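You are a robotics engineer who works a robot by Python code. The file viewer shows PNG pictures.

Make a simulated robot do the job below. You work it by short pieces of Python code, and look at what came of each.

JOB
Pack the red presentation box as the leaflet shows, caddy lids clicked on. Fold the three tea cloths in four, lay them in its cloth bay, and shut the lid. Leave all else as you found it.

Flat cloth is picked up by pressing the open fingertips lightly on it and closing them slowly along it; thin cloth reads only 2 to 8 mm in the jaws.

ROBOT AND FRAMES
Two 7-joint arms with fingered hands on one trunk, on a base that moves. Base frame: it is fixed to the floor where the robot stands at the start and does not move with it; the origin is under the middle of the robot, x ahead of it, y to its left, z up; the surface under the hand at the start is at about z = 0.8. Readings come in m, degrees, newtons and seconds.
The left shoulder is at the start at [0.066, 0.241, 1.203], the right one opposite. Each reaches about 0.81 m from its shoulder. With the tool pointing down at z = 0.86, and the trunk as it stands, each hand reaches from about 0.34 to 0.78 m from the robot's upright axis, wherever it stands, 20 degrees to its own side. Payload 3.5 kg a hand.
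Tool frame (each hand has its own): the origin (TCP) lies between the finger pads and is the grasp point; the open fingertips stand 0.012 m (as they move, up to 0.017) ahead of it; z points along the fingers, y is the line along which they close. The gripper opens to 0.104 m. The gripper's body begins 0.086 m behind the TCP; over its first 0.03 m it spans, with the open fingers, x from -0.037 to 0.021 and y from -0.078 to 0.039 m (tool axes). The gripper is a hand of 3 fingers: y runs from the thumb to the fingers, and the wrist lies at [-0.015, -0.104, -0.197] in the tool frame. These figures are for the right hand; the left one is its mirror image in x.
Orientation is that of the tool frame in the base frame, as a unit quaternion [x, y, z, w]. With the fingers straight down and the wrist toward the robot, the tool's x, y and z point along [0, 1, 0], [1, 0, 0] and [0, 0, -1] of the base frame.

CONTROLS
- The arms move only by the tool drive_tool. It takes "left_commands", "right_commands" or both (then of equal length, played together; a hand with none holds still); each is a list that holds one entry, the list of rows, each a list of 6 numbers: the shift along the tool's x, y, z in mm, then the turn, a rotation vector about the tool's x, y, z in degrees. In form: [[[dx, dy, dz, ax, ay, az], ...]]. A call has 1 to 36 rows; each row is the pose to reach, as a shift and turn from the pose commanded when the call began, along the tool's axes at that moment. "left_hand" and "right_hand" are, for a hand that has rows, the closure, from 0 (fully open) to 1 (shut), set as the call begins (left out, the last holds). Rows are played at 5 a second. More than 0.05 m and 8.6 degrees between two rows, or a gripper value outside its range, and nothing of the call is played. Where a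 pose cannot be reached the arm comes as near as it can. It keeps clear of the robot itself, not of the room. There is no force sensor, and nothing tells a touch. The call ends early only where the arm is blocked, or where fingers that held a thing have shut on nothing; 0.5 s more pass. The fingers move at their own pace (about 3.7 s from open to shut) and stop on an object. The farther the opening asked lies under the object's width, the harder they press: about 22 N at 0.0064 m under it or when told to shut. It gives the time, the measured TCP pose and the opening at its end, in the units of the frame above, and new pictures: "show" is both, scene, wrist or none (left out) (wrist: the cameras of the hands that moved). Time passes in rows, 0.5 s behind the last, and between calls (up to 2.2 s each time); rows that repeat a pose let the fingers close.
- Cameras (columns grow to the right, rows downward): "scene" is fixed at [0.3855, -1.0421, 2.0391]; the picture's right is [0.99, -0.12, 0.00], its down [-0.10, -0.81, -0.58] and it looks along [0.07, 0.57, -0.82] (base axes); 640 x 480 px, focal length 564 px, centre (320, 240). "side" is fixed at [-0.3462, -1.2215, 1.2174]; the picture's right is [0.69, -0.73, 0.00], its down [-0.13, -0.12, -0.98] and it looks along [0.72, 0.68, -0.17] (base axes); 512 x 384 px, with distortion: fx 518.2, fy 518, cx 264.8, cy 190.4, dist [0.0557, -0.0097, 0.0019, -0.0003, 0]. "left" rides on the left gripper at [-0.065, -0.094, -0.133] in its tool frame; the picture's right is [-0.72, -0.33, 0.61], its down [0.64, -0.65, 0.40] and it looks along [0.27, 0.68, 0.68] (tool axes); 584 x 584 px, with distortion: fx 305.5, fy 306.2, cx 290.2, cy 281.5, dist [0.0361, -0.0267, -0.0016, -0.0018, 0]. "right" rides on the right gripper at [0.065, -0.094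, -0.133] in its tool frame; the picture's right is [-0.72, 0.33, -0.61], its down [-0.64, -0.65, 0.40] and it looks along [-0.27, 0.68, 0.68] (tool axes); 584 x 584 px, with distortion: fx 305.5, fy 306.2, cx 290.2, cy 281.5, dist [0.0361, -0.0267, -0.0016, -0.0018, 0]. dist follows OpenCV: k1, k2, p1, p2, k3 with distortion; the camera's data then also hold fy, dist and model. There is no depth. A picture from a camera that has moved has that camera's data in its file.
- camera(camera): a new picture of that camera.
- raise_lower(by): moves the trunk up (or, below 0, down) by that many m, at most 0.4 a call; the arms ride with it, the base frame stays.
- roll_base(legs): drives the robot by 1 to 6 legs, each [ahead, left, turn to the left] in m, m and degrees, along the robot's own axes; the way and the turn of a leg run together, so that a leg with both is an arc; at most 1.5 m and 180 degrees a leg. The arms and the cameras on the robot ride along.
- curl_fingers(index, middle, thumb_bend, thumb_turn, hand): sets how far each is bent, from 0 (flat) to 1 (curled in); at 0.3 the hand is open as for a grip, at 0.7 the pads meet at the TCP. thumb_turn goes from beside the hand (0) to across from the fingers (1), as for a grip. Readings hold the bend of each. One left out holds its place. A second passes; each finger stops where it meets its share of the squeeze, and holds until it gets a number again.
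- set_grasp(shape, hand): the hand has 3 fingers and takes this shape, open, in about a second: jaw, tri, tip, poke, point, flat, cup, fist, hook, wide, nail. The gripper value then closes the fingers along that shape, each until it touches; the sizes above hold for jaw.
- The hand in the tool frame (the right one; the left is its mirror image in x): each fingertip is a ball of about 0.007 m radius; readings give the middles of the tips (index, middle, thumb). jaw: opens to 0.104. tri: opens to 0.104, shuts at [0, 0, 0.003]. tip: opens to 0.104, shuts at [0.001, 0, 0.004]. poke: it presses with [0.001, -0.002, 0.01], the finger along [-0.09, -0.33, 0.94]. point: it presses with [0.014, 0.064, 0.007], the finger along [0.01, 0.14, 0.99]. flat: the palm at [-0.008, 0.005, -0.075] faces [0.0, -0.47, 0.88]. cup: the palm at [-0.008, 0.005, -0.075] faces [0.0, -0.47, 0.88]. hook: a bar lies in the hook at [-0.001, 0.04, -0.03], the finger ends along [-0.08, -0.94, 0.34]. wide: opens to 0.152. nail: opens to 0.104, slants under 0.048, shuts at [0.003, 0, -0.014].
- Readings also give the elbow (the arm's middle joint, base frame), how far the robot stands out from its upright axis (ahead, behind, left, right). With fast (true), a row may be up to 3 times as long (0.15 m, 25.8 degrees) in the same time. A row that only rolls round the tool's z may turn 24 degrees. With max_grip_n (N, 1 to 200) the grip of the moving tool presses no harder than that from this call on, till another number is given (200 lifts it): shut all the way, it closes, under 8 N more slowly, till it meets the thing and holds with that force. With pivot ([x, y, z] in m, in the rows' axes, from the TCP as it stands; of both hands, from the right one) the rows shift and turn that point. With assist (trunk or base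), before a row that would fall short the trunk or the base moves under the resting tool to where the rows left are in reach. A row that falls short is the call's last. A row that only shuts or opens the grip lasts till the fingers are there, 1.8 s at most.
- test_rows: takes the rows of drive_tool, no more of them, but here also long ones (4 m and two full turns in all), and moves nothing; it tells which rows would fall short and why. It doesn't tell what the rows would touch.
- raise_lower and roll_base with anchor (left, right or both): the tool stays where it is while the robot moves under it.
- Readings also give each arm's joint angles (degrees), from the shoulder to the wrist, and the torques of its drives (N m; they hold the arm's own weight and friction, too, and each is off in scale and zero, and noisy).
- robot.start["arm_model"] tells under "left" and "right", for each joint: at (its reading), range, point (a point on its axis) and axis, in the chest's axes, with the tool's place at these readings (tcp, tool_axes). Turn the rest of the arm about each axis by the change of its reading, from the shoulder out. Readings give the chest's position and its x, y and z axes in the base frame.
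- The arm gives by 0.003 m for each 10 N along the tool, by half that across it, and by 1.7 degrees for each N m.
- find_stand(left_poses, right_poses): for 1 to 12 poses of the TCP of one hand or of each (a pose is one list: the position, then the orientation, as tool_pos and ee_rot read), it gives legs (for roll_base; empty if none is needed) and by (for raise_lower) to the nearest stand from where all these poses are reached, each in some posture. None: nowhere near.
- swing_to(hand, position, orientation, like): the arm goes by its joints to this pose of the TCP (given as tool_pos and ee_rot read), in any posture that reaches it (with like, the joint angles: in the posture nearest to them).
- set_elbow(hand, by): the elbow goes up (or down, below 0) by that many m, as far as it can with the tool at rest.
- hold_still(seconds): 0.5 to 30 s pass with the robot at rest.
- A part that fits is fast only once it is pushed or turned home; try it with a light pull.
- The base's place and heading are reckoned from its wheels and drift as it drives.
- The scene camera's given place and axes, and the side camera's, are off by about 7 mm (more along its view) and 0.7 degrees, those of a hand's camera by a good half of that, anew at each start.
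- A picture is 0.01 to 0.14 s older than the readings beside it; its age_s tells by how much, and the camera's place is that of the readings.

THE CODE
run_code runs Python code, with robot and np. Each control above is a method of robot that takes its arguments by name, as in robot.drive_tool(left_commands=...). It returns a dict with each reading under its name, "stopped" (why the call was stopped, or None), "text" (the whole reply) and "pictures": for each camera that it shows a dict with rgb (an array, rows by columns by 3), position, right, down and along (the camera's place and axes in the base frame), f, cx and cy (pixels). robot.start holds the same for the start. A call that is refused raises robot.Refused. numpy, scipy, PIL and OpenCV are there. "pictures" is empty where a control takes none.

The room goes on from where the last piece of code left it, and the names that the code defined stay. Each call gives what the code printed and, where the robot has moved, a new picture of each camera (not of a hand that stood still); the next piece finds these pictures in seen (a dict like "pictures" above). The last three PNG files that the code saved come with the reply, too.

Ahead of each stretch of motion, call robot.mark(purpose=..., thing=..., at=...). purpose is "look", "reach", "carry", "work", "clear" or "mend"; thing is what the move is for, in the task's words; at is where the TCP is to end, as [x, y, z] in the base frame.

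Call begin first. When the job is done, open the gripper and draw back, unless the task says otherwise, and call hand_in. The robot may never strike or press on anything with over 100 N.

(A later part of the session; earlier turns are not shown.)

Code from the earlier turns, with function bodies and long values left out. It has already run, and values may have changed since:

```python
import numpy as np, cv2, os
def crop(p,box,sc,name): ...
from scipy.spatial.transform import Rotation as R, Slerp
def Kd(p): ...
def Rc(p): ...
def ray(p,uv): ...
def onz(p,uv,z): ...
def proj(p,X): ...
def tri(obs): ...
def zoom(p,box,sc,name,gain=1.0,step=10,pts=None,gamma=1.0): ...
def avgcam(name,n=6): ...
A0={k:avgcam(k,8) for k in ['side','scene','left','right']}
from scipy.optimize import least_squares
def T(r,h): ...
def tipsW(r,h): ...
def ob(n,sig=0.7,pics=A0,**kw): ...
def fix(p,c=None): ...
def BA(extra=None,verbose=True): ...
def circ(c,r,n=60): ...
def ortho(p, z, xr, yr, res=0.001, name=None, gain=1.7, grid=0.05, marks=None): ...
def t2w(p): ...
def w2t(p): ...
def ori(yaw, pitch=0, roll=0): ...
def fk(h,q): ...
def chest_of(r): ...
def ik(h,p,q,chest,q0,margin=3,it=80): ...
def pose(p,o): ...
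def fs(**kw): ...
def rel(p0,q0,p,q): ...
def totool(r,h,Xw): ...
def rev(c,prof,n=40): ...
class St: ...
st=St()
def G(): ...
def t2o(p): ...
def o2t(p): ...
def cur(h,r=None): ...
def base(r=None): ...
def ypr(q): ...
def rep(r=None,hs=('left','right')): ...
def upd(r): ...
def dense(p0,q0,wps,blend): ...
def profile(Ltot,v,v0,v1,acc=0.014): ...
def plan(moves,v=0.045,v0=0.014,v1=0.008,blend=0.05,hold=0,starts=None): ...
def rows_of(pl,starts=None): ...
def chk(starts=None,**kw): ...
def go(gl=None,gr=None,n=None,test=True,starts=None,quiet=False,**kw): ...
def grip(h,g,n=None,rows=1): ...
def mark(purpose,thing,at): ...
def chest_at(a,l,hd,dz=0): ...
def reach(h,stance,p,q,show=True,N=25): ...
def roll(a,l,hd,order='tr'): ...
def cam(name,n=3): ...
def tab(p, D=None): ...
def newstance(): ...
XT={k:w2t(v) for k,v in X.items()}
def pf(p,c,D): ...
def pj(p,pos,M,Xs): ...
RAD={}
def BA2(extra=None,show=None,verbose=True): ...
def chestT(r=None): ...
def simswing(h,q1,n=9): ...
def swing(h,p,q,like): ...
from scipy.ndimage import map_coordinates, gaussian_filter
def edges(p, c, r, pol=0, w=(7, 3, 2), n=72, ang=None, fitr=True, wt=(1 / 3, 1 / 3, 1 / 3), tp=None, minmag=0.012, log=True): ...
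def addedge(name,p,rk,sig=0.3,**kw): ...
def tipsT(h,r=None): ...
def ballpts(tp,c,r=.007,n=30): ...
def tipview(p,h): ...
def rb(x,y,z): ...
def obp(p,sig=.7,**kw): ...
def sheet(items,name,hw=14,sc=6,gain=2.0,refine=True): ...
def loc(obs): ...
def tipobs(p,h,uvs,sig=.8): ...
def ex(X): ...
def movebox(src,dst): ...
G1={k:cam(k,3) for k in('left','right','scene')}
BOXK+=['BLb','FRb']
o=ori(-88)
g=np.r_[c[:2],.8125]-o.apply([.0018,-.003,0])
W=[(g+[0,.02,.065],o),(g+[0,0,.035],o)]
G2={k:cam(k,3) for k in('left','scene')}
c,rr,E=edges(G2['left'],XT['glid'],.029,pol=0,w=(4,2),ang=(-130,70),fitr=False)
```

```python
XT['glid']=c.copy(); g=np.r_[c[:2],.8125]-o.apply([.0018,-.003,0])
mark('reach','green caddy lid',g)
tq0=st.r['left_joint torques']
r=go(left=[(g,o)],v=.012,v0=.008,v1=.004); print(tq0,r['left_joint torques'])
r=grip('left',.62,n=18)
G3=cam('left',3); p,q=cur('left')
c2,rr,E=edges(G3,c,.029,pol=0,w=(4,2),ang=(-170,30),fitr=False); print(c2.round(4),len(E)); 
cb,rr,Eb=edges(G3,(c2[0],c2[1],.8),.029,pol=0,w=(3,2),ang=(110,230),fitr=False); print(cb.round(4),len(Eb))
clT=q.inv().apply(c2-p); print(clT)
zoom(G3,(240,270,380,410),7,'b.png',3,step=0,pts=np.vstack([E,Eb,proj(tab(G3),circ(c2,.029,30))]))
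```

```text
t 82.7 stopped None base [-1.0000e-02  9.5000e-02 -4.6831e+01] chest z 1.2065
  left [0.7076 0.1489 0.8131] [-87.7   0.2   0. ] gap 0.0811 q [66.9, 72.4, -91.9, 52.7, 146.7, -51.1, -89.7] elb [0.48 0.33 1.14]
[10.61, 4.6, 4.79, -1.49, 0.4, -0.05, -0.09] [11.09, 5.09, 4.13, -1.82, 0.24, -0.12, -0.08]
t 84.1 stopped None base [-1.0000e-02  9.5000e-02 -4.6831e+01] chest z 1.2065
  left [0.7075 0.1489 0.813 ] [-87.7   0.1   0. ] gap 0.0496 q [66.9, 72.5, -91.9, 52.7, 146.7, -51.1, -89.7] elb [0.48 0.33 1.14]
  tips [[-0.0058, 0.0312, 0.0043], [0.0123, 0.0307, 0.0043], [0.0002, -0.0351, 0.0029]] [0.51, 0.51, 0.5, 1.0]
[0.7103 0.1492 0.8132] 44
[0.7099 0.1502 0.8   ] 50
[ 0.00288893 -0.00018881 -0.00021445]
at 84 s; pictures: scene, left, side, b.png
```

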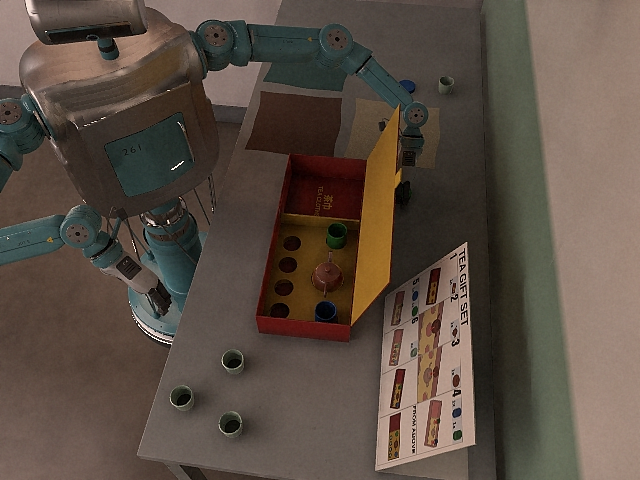

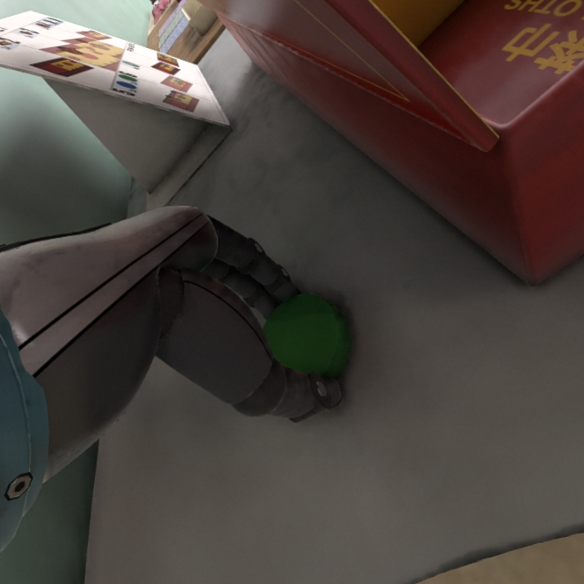

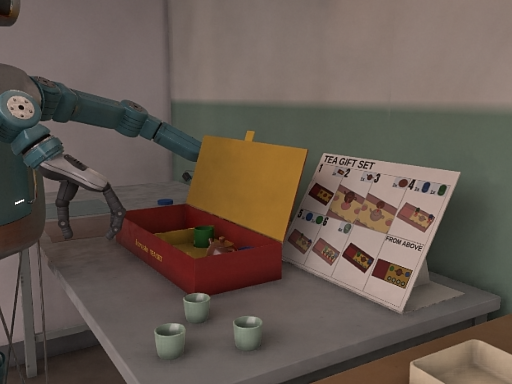

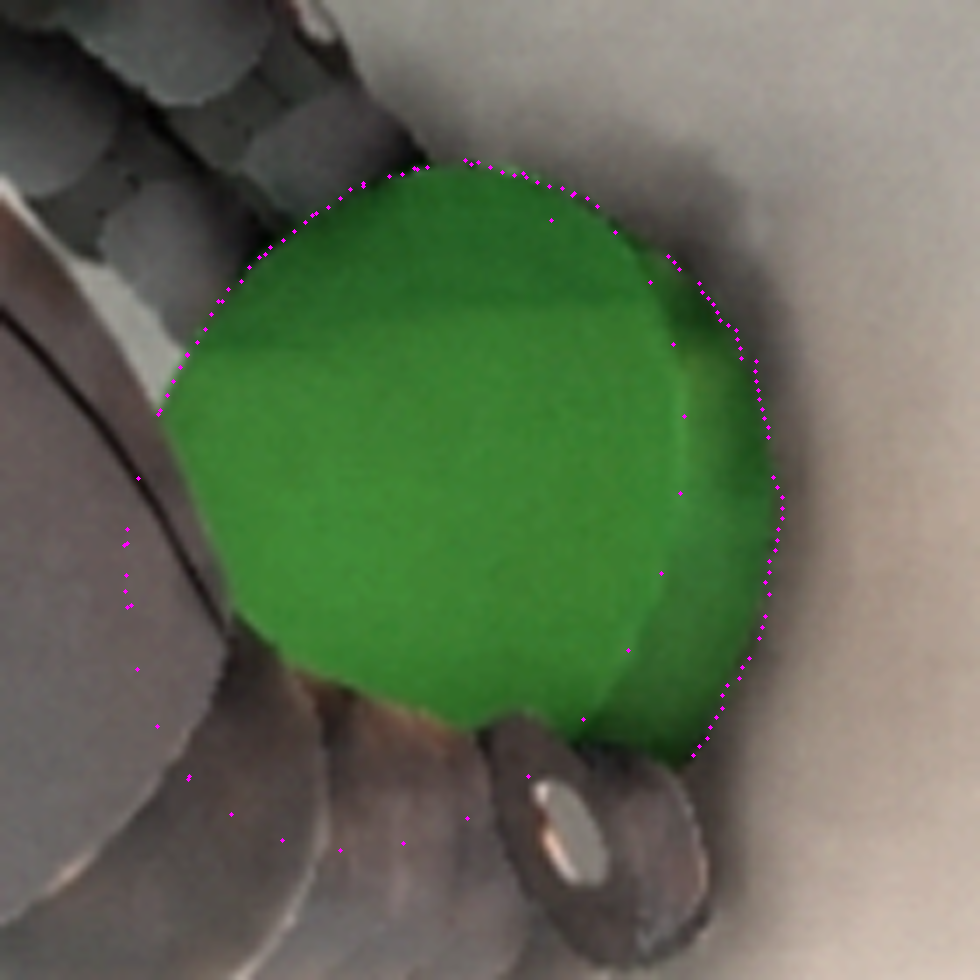

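```python
clT=np.array([.0023,-.0011,0]); o2=ori(-58); k=XT['cadG']; g=np.r_[k[:2],.897]-o2.apply(clT)
p,q=cur('left')
W=[(p+[0,.005,.035],q),((.70,.315,.92),ori(-86)),((.52,.30,.945),ori(-70)),((.53,0,.945),o2),(g,o2)]
pl=plan({'left':W},blend=.05,v0=.008)
x=np.array(st.r['left_joint angles'])
for P_,Q_ in zip(pl['left'][0],pl['left'][1]):
    x,e,pts=ik('left',P_,Q_,chestT(),x); print(P_.round(3),'cam',(P_+Q_.apply([-.065,-.094,-.133])).round(2),'wr',pts[5].round(2),'elb',pts[3].round(2))
chk(left=W+[(g-[0,0,.04],o2)],blend=.05,v0=.008)
```

```text
[0.707 0.15  0.821] cam [0.64 0.24 0.95] wr [0.72 0.26 1.02] elb [0.48 0.33 1.15]
[0.707 0.155 0.841] cam [0.64 0.25 0.97] wr [0.72 0.26 1.04] elb [0.48 0.34 1.16]
[0.706 0.183 0.861] cam [0.64 0.27 0.99] wr [0.72 0.29 1.06] elb [0.47 0.36 1.17]
[0.704 0.223 0.879] cam [0.63 0.31 1.01] wr [0.71 0.33 1.08] elb [0.46 0.38 1.18]
[0.702 0.262 0.897] cam [0.63 0.35 1.03] wr [0.71 0.37 1.09] elb [0.45 0.4  1.19]
[0.691 0.3   0.915] cam [0.62 0.39 1.05] wr [0.7  0.4  1.11] elb [0.43 0.42 1.2 ]
[0.653 0.311 0.927] cam [0.57 0.39 1.06] wr [0.65 0.42 1.12] elb [0.39 0.45 1.23]
[0.609 0.307 0.933] cam [0.53 0.39 1.07] wr [0.6  0.41 1.13] elb [0.36 0.47 1.25]
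[0.566 0.304 0.939] cam [0.48 0.38 1.07] wr [0.55 0.41 1.14] elb [0.32 0.49 1.27]
[0.529 0.284 0.944] cam [0.44 0.35 1.08] wr [0.51 0.39 1.14] elb [0.3  0.49 1.29]
[0.522 0.242 0.945] cam [0.43 0.3  1.08] wr [0.5  0.34 1.14] elb [0.32 0.47 1.31]
[0.523 0.198 0.945] cam [0.43 0.26 1.08] wr [0.49 0.3  1.14] elb [0.35 0.45 1.33]
[0.525 0.154 0.945] cam [0.43 0.21 1.08] wr [0.49 0.26 1.14] elb [0.39 0.4  1.36]
[0.526 0.111 0.945] cam [0.43 0.16 1.08] wr [0.49 0.21 1.14] elb [0.42 0.33 1.38]
[0.528 0.067 0.945] cam [0.43 0.12 1.08] wr [0.49 0.17 1.14] elb [0.44 0.27 1.39]
[0.53  0.024 0.944] cam [0.43 0.07 1.08] wr [0.49 0.12 1.14] elb [0.44 0.23 1.4 ]
[ 0.536 -0.016  0.929] cam [0.43 0.03 1.06] wr [0.5  0.09 1.12] elb [0.46 0.21 1.37]
[ 0.543 -0.037  0.912] cam [0.44 0.01 1.04] wr [0.51 0.07 1.1 ] elb [0.47 0.19 1.35]
[ 0.547 -0.048  0.902] cam [ 0.44 -0.    1.03] wr [0.52 0.06 1.09] elb [0.48 0.18 1.34]
[ 0.549 -0.054  0.897] cam [ 0.44 -0.01  1.03] wr [0.52 0.06 1.09] elb [0.48 0.18 1.34]
rows 21 every row is in reach
left fingertips at the last pose, as now bent (base frame): [[0.495, -0.209, 0.852], [0.513, -0.204, 0.852], [0.482, -0.144, 0.853]]
at 84 s; pictures: scene, side
```

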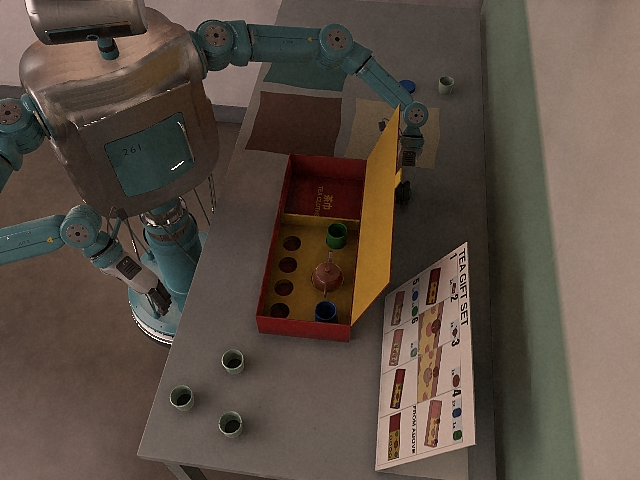

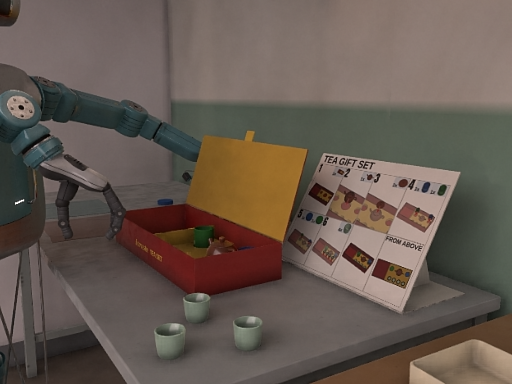

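```python
mark('carry','green caddy lid',g)
r=go(left=W,blend=.05,v0=.008)
G4={k:cam(k,4) for k in('left','right')}
p,q=cur('left'); top=p+q.apply(clT+[0,0,-.0013]); bot=p+q.apply(clT+[0,0,.0128])
ct,rr,E=edges(G4['left'],top,.029,pol=0,w=(3,2),ang=(-140,50),fitr=False); print('lid top',ct.round(4),top.round(4),len(E))
for n in('h1','h2','h3'): print(n,(edges(G4['left'],XT[n],RAD['hc'],pol=1,w=(4,2),fitr=False)[0]-XT[n]).round(4))
zoom(G4['left'],(240,270,400,430),6,'b.png',3,step=10,pts=proj(tab(G4['left']),np.vstack([circ(top,.029,40),circ(bot,.029,40),circ(XT['cadG'],.025,40),circ(XT['hG'],.027,40)])))
print(r['left_fingertips'])
```

```text
t 90.6 stopped None base [-1.0000e-02  9.5000e-02 -4.6831e+01] chest z 1.2064
  left [ 0.5486 -0.0541  0.8961] [-58.   -0.2  -0.1] gap 0.0481 q [23.8, 47.9, -15.9, 115.6, 42.2, -75.7, 19.5] elb [0.43 0.3  1.01]
lid top [ 0.5522 -0.0509  0.8974] [ 0.5499 -0.0519  0.8974] 44
h1 [-0.     -0.0005  0.    ]
h2 [ 0.0001 -0.0002  0.    ]
h3 [-0.0002 -0.0004  0.    ]
[[-0.0069, 0.0293, 0.0042], [0.0103, 0.0313, 0.0043], [0.0011, -0.0353, 0.0025]]
at 91 s; pictures: scene, left, side, b.png
```

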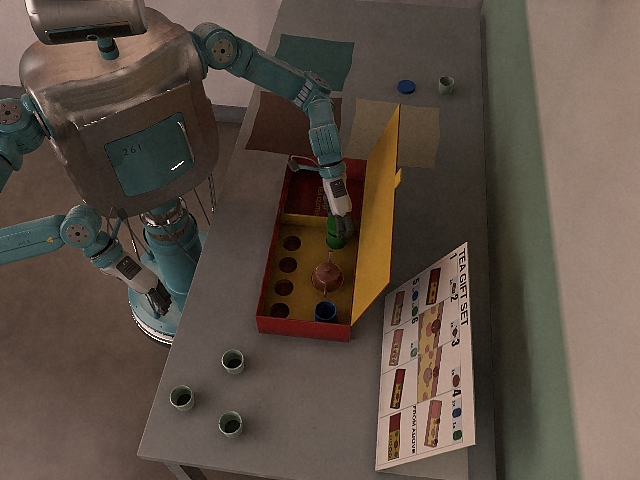

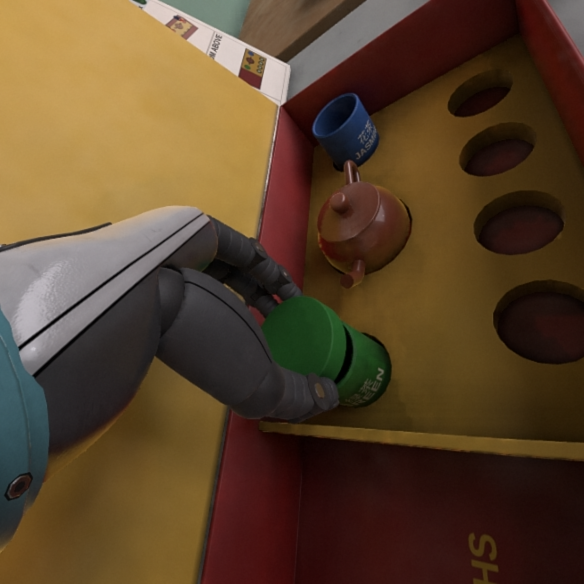

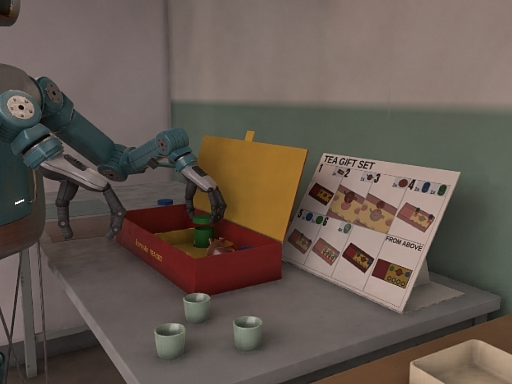

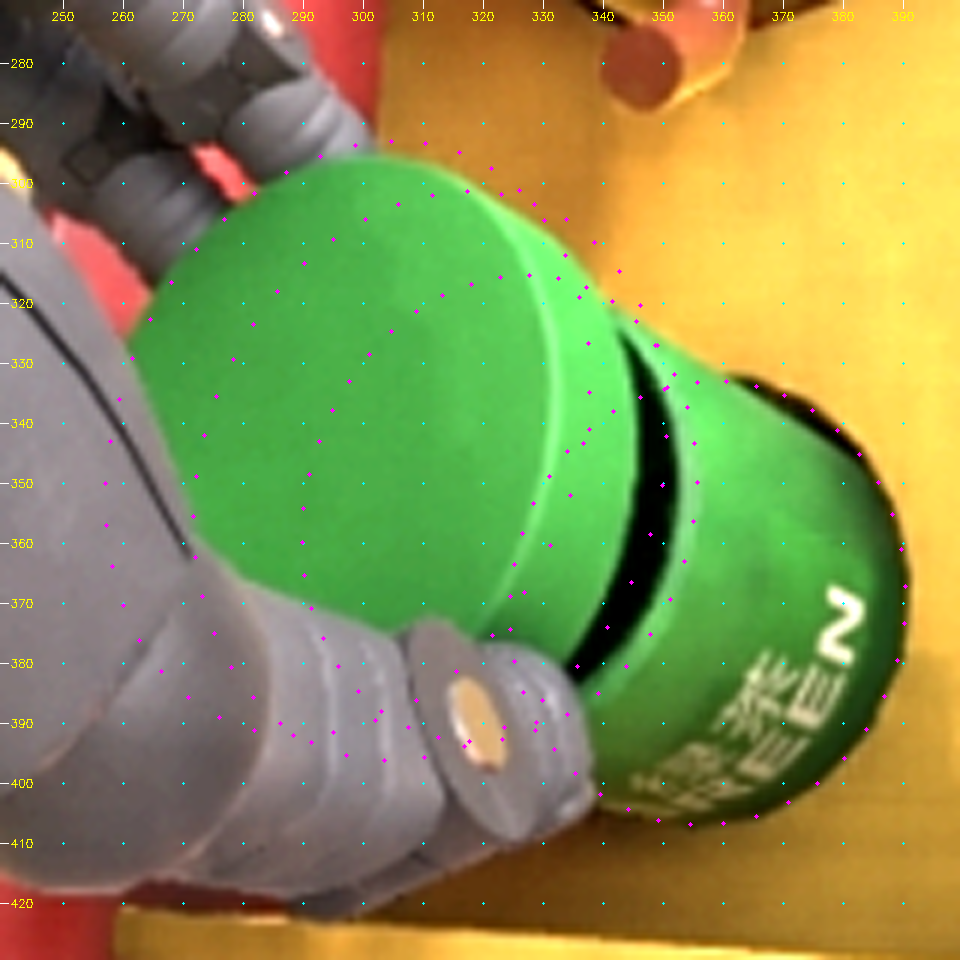

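```python
def trace(p,P3,inward,pol=0,w=3,wt=(1/3,1/3,1/3),minmag=.01):
    tp=tab(p); im=np.log(p['rgb'].astype(float)+12); im=np.stack([gaussian_filter(im[...,k],0.6) for k in range(3)],-1)
    u=proj(tp,P3); tg=np.gradient(u,axis=0); nn=np.c_[tg[:,1],-tg[:,0]]; nn/=np.linalg.norm(nn,axis=1)[:,None]
    nn*=np.sign(((u-proj(tp,inward))*nn).sum(1))[:,None]
    s=np.arange(-w-.5,w+.51,.25); Q=u[:,None]+s[None,:,None]*nn[:,None]
    V=np.stack([map_coordinates(im[...,k],[Q[...,1],Q[...,0]],order=3,mode='nearest') for k in range(3)],-1)
    g=np.gradient(V,axis=1)*4; g=np.linalg.norm(g,axis=-1) if pol==0 else pol*(g@np.array(wt))
    j=g.argmax(1); ok=(g.max(1)>minmag)&(j>0)&(j<len(s)-1); return Q[np.arange(len(u)),j][ok]
def arc(c,r,a0,a1,n=30,Rm=None):
    t=np.radians(np.linspace(a0,a1,n)); v=r*np.c_[np.cos(t),np.sin(t),0*t]
    return np.array(c)+(v if Rm is None else Rm.apply(v))
def cres(p,E,c,nrm,r):
    tp=tab(p); v=ray(tp,E); t=((c-tp['position'])@nrm)/(v@nrm); W=tp['position']+v*t[:,None]
    return (np.linalg.norm(W-c,axis=1)-r)/t*p['f']
def fitlid(p,c0,sets,H=.0141,r=.029,zs=.001):
    def f(x):
        n=np.array([x[3],x[4],1]);n/=np.linalg.norm(n)
        return np.concatenate([cres(p,E,x[:3]-n*H*k,n,r+dr)/.4 for E,k,dr in sets]+[[(x[2]-c0[2])/zs]])
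    s=least_squares(f,np.r_[c0,0,0],loss='cauchy',x_scale=1e-3); n=np.array([s.x[3],s.x[4],1]);n/=np.linalg.norm(n)
    print('top',s.x[:3].round(4),'tilt deg',np.degrees(s.x[3:]).round(2),'bottom',(s.x[:3]-n*H).round(4),'rms',np.sqrt(np.mean(s.fun**2)).round(2)); return s.x[:3],n
pL=G4['left']; dlt=ct-top
Et=trace(pL,arc(ct,.029,-115,15),ct,0,3); En=trace(pL,arc(ct,.029,145,235),ct,1,3); Eb=trace(pL,arc(bot+dlt,.029,150,205),bot+dlt,-1,3)
cl,nl=fitlid(pL,ct,[(Et,0,0),(En,0,-.0005),(Eb,1,0)])
cc,rr,Ec=edges(pL,XT['cadG'],.0227,pol=1,w=(3,2),ang=(150,215),fitr=False); print('caddy',cc.round(4),XT['cadG'].round(4),len(Ec))
zoom(pL,(240,270,400,430),6,'b.png',3,step=0,pts=np.vstack([Et,En,Eb,Ec]))
G4['side']=cam('side',6)
zoom(G4['side'],(175,195,235,255),15,'a.png',2,step=0,pts=proj(tab(G4['side']),np.vstack([circ(ct,.029,20),circ(bot+dlt,.029,20),circ(cc,.025,20)])))
```

```text
top [ 0.5509 -0.0491  0.9006] tilt deg [ 1.94 -0.71] bottom [ 0.5504 -0.0489  0.8865] rms 2.82
caddy [ 0.5504 -0.0515  0.868 ] [ 0.5506 -0.0519  0.868 ] 72
at 91 s; pictures: b.png, a.png
```

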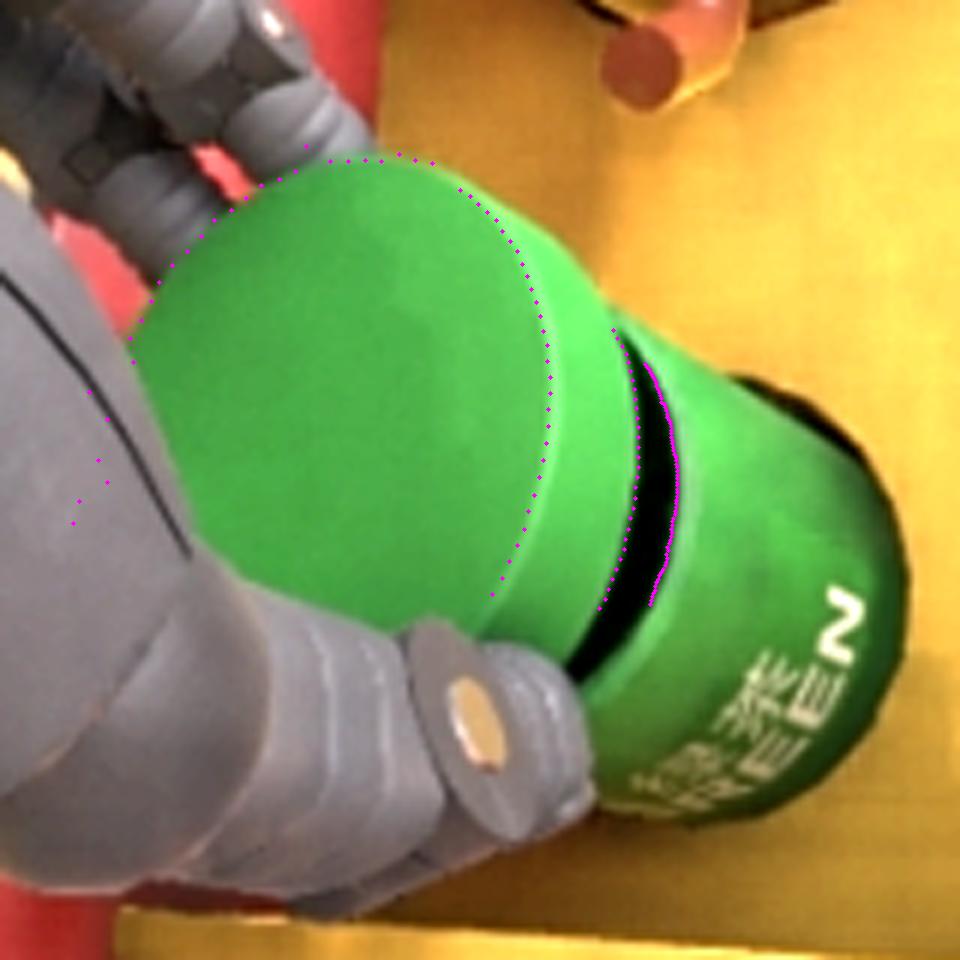

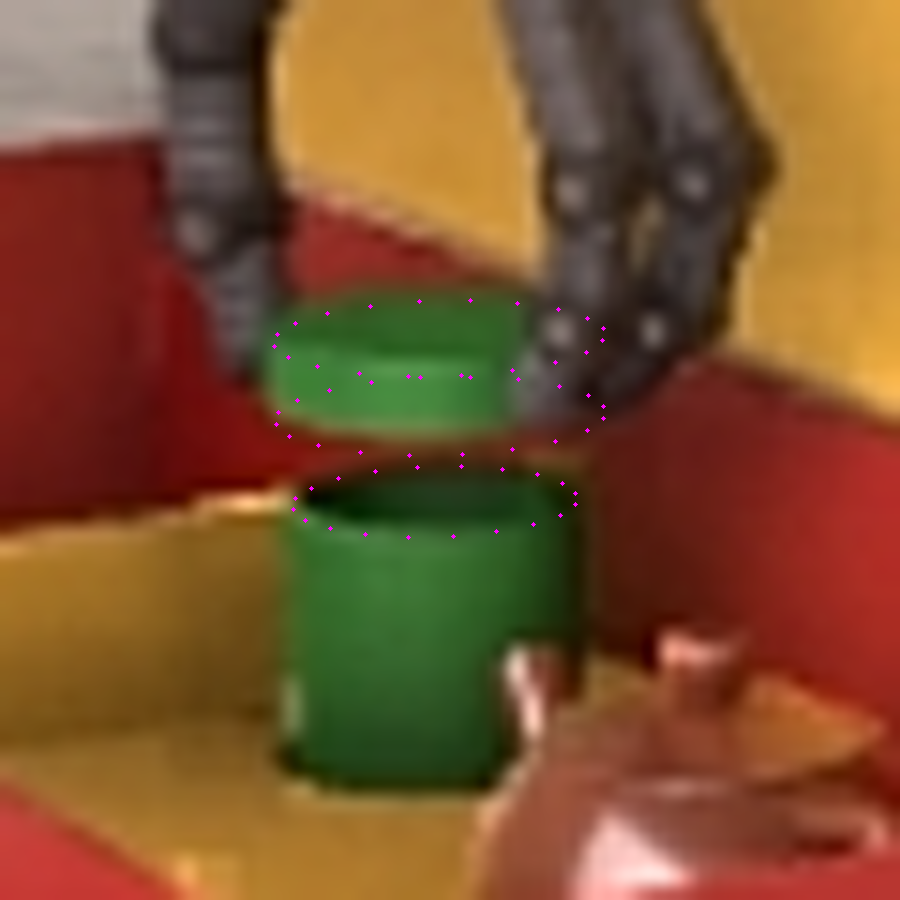

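```python
Et2=Et[(Et[:,1]<325)&~((Et[:,0]>288)&(Et[:,0]<293))]
for z in (.8975,.8995,.9005):
    cl,nl=fitlid(pL,np.r_[ct[:2],z],[(Et2,0,0),(En,0,-.0007),(Eb,1,0)],zs=.0001)
cl,nl=fitlid(pL,np.r_[ct[:2],.8995],[(Et2,0,0),(En,0,-.0007),(Eb,1,0)],zs=.0007)
print(tipsT('left').round(4))
```

```text
top [ 0.5517 -0.0498  0.8991] tilt deg [ 1.54 -0.15] bottom [ 0.5513 -0.0498  0.885 ] rms 1.96
top [ 0.5515 -0.0497  0.8995] tilt deg [ 1.44 -0.42] bottom [ 0.5512 -0.0496  0.8854] rms 0.76
top [ 0.551  -0.0493  0.9005] tilt deg [ 1.21 -1.07] bottom [ 0.5507 -0.049   0.8864] rms 0.82
top [ 0.5514 -0.0496  0.8996] tilt deg [ 1.4  -0.51] bottom [ 0.5511 -0.0495  0.8855] rms 0.76
[[ 0.5582 -0.0826  0.8918]
 [ 0.5739 -0.0751  0.8917]
 [ 0.5308 -0.0235  0.8937]]
at 91 s; pictures: none, as the robot has not moved
```

```python
def force(h,r,tau0):
    cp,cr=chestT(r); P,M,pts,ax=fk(h,np.array(r[h+'_joint angles'])); J=cr.apply(np.cross(ax,P-pts))
    return -np.linalg.lstsq(J,np.array(r[h+'_joint torques'])-np.array(tau0),rcond=None)[0]
p,q=cur('left'); tau0=st.r['left_joint torques']
dq=R.from_rotvec(0.6*np.cross(nl,[0,0,1])); q2=dq*q
g=np.array([p[0]-.0007,p[1]-.002,.863])
mark('work','green caddy lid',g)
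r=go(left=[((g[0],g[1],.887),q2),(g,q2)],v=.005,v0=.005,v1=.003,blend=.002,n=25,gl=.75)
cmdL=(g,q2)
print('F',force('left',r,tau0).round(1),r['left_fingertips'])
G5={k:cam(k,4) for k in('left','side')}
zoom(G5['left'],(240,270,400,430),6,'b.png',3,step=0,pts=np.vstack([Et2,En,Eb]))
zoom(G5['side'],(175,195,235,255),15,'a.png',2,step=0,pts=proj(tab(G5['side']),np.vstack([circ(cc,.025,20)])))
```

```text
t 92.8 stopped None base [-1.0000e-02  9.5000e-02 -4.6831e+01] chest z 1.2063
  left [ 0.5478 -0.0566  0.8649] [-57.9   0.7   0.7] gap 0.0462 q [20.7, 46.3, -17.4, 113.4, 37.9, -70.5, 18.8] elb [0.42 0.3  1.  ]
F [-0.4  2.3  5.6] [[-0.0069, 0.0283, 0.005], [0.0103, 0.0313, 0.0043], [-0.0019, -0.0327, 0.0029]]
at 93 s; pictures: scene, left, side, b.png, a.png
```

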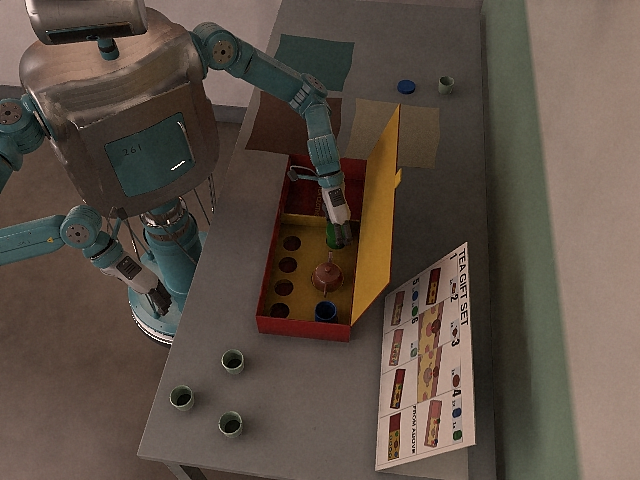

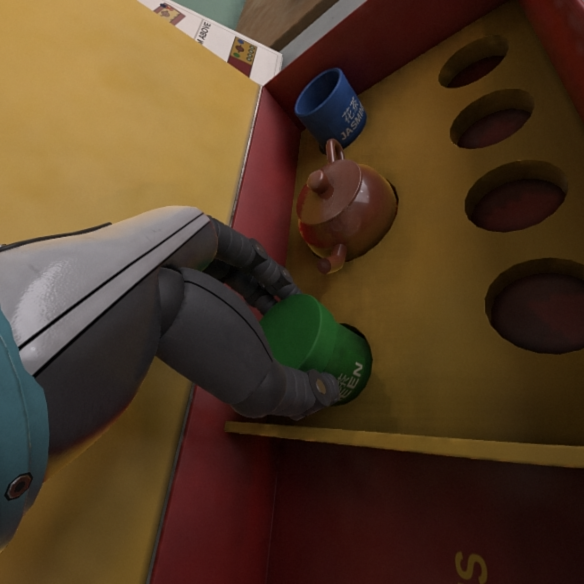

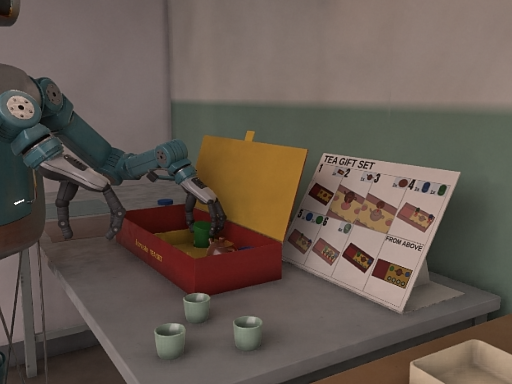

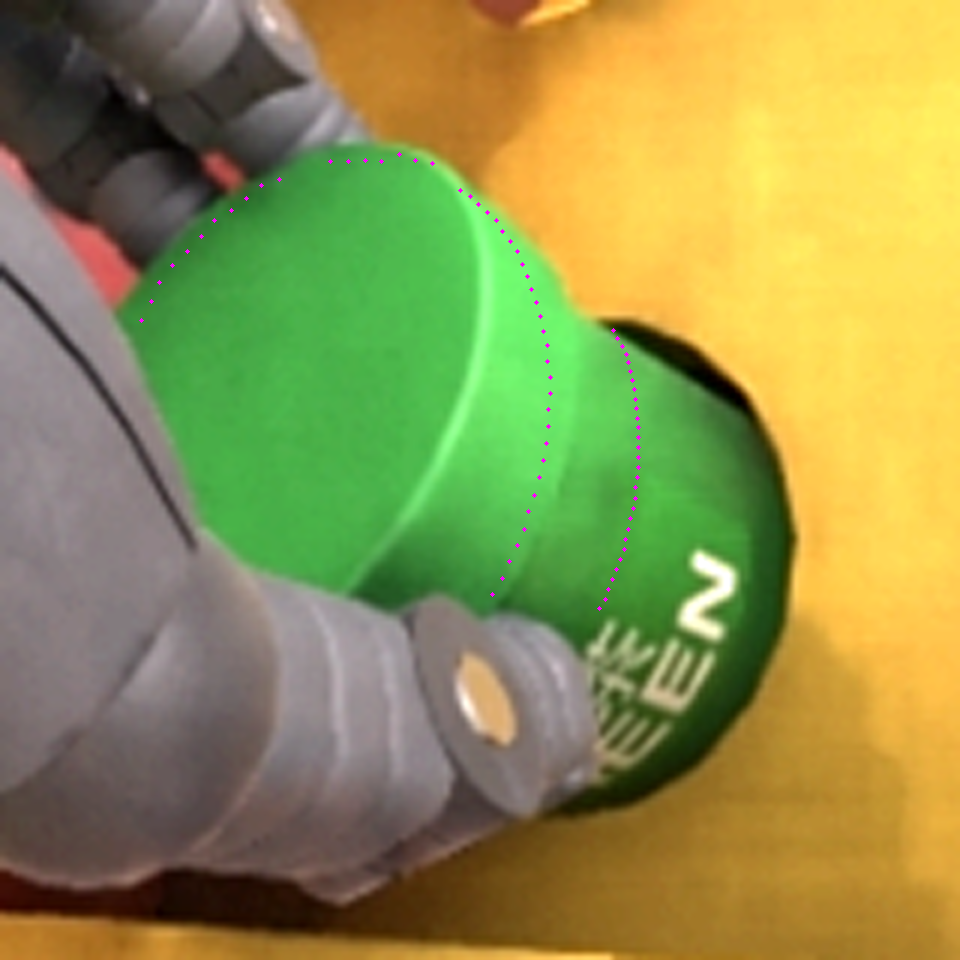

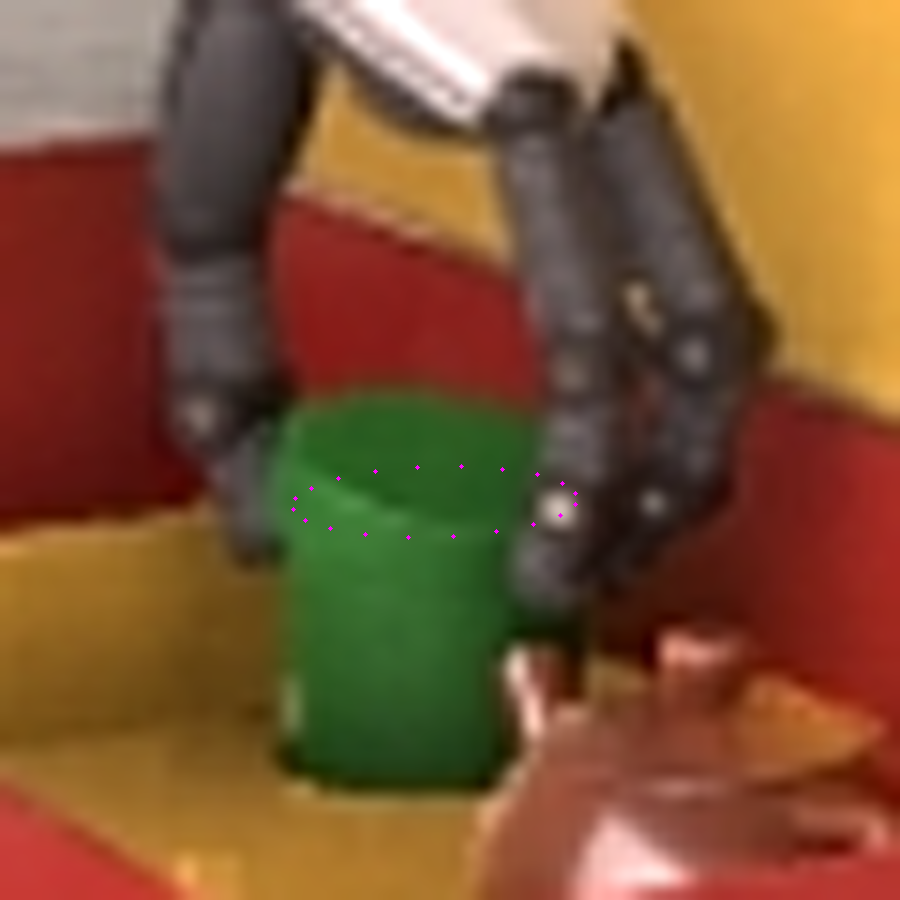

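```python
pL=G5['left']; Z=lambda pts:np.array([[240+x/6-.5,270+y/6-.5] for x,y in pts])
Et=Z([(125,300),(170,243),(220,197),(275,163),(330,146),(380,141),(420,151)]); En=Z([(455,185),(476,240),(478,300),(470,370),(450,430),(420,495),(385,550),(350,593)]); Eb=Z([(578,330),(580,380),(570,450),(548,520),(515,590)])
cl2,nl2=fitlid(pL,np.array([.550,-.052,.876]),[(Et,0,0),(En,0,-.0007),(Eb,1,0)],zs=.01)
Rm=R.align_vectors([nl2],[[0,0,1]])[0]
print(tipsT('left').round(4))
ring=np.vstack([arc(cl2,.029,0,350,36,Rm),arc(cl2-nl2*.0141,.029,0,350,36,Rm)])
zoom(pL,(240,270,400,430),6,'b.png',3,step=0,pts=proj(tab(pL),np.vstack([ring,circ((cc[0],cc[1],.821),.025)])))
zoom(G5['side'],(175,195,235,255),15,'a.png',2,step=0,pts=proj(tab(G5['side']),ring))
G5['scene']=cam('scene',6)
zoom(G5['scene'],(310,205,370,265),15,'c.png',2.5,step=0,pts=proj(tab(G5['scene']),ring[:36]))
```

```text
top [ 0.5537 -0.0547  0.8732] tilt deg [ 5.67 -9.93] bottom [ 0.5524 -0.0523  0.8593] rms 0.97
[[ 0.5571 -0.0842  0.8602]
 [ 0.5732 -0.0776  0.8611]
 [ 0.5289 -0.0299  0.8616]]
at 93 s; pictures: b.png, a.png, c.png
```

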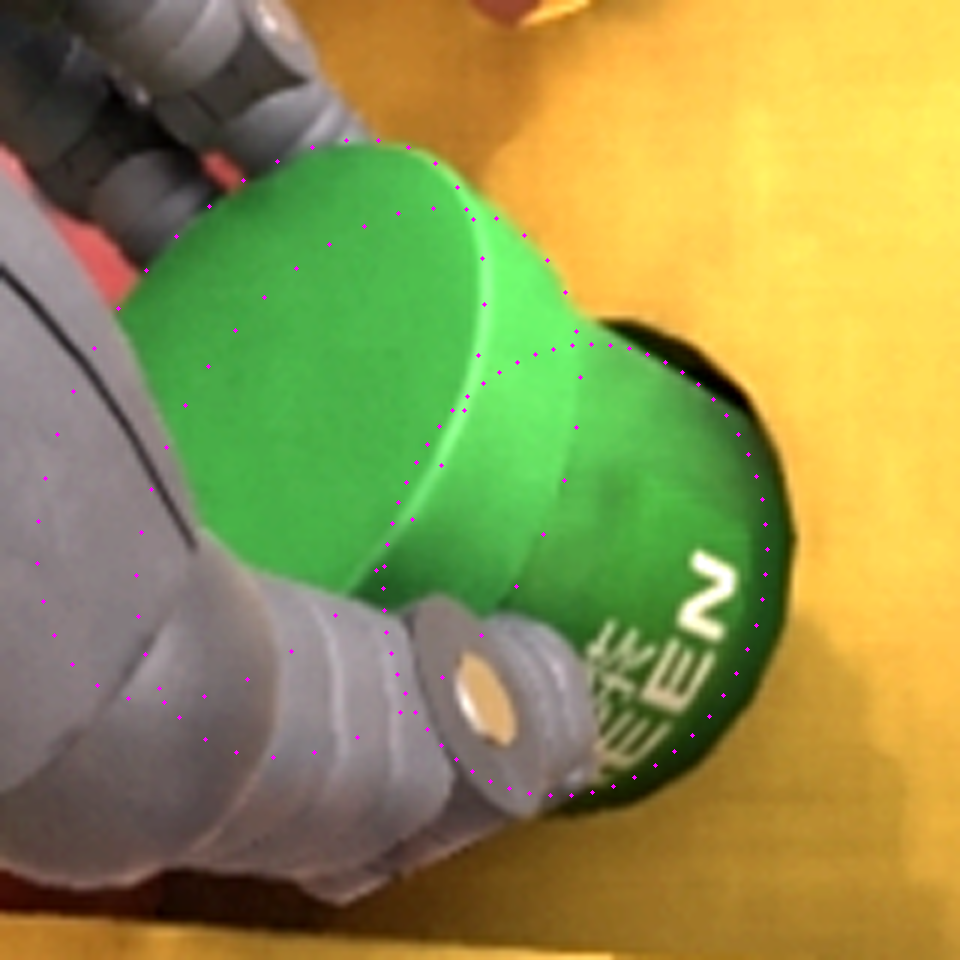

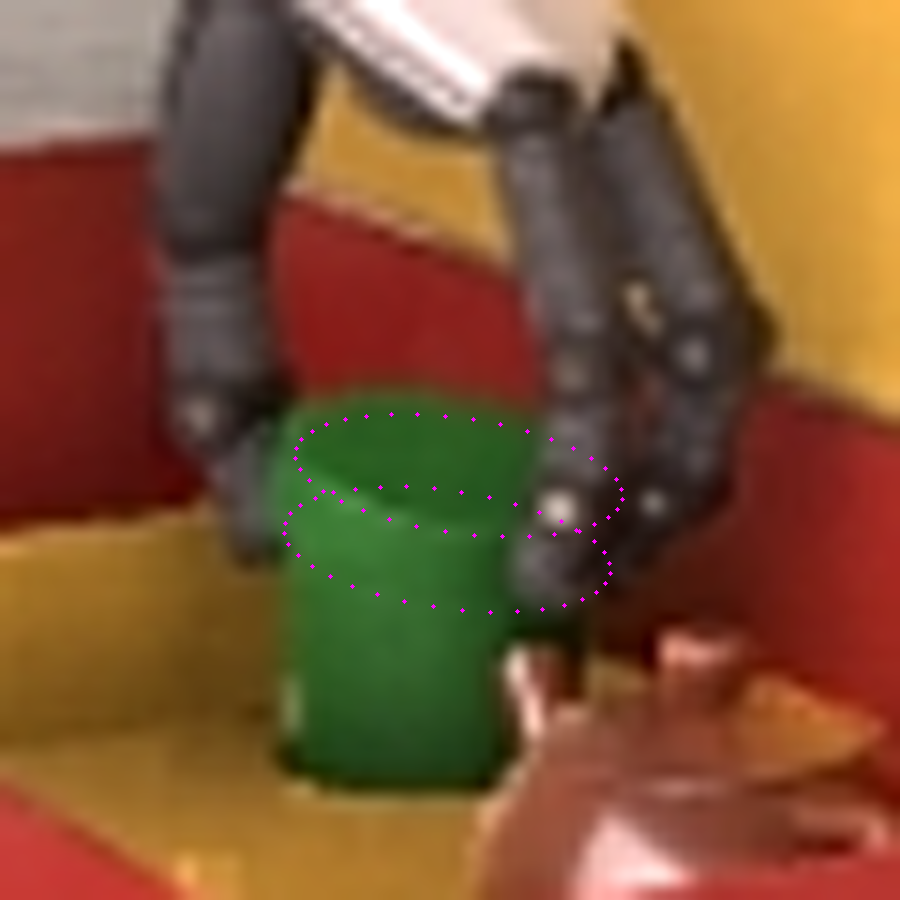

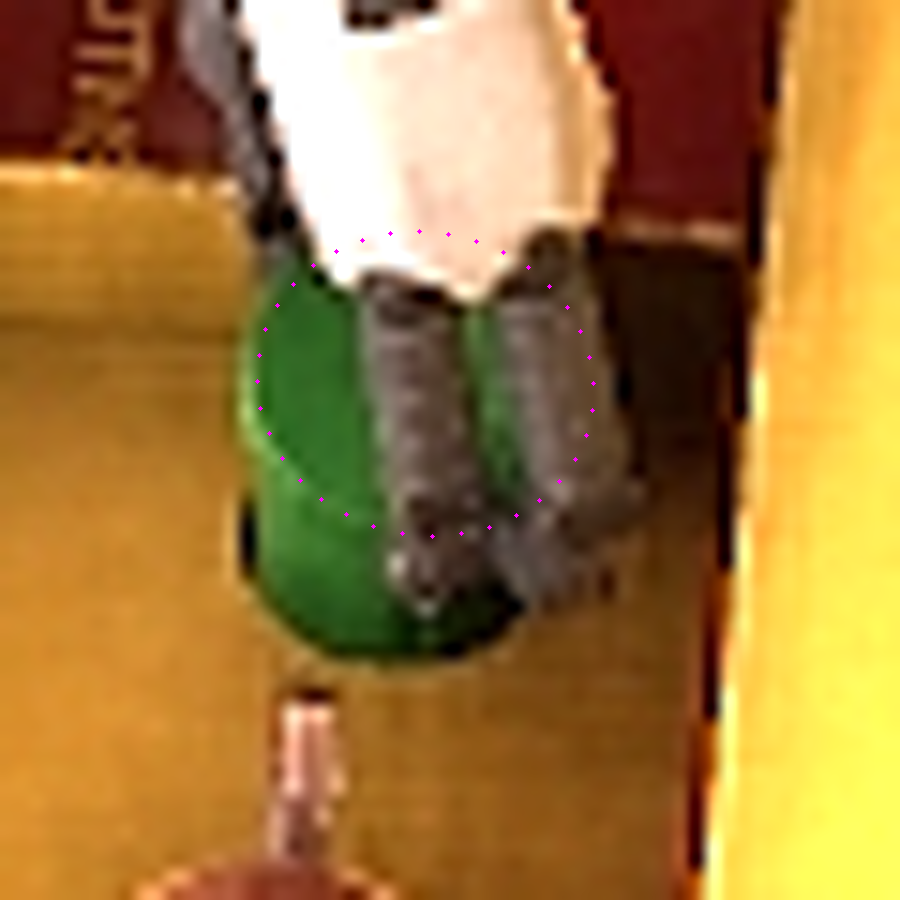

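```python
print(st.r['left_bend'])
mark('mend','green caddy lid',cur('left')[0])
r=upd(robot.curl_fingers(hand='left',thumb_bend=0.43)); rep(r,['left']); print(r['left_fingertips'],r['left_bend'],force('left',r,tau0).round(1))
G6={k:cam(k,4) for k in('left','side')}
zoom(G6['left'],(240,270,400,430),6,'b.png',3,step=0,pts=proj(tab(G6['left']),circ((cc[0],cc[1],.871),.029,40)))
zoom(G6['side'],(175,195,235,255),15,'a.png',2,step=0,pts=proj(tab(G6['side']),np.vstack([circ(cc,.025,20)])))
```

```text
[0.54, 0.52, 0.54, 1.0]
t 94.0 stopped None base [-1.0000e-02  9.5000e-02 -4.6831e+01] chest z 1.2064
  left [ 0.5483 -0.0562  0.8628] [-57.9   0.6   0.7] gap 0.0559 q [20.5, 46.3, -17.4, 113.2, 37.8, -70.2, 18.7] elb [0.42 0.3  1.  ]
[[-0.0069, 0.0283, 0.005], [0.0103, 0.0313, 0.0043], [0.0021, -0.0422, 0.0031]] [0.54, 0.52, 0.45, 1.0] [ 0.7 -1.5 -0.1]
at 94 s; pictures: scene, left, side, b.png, a.png
```

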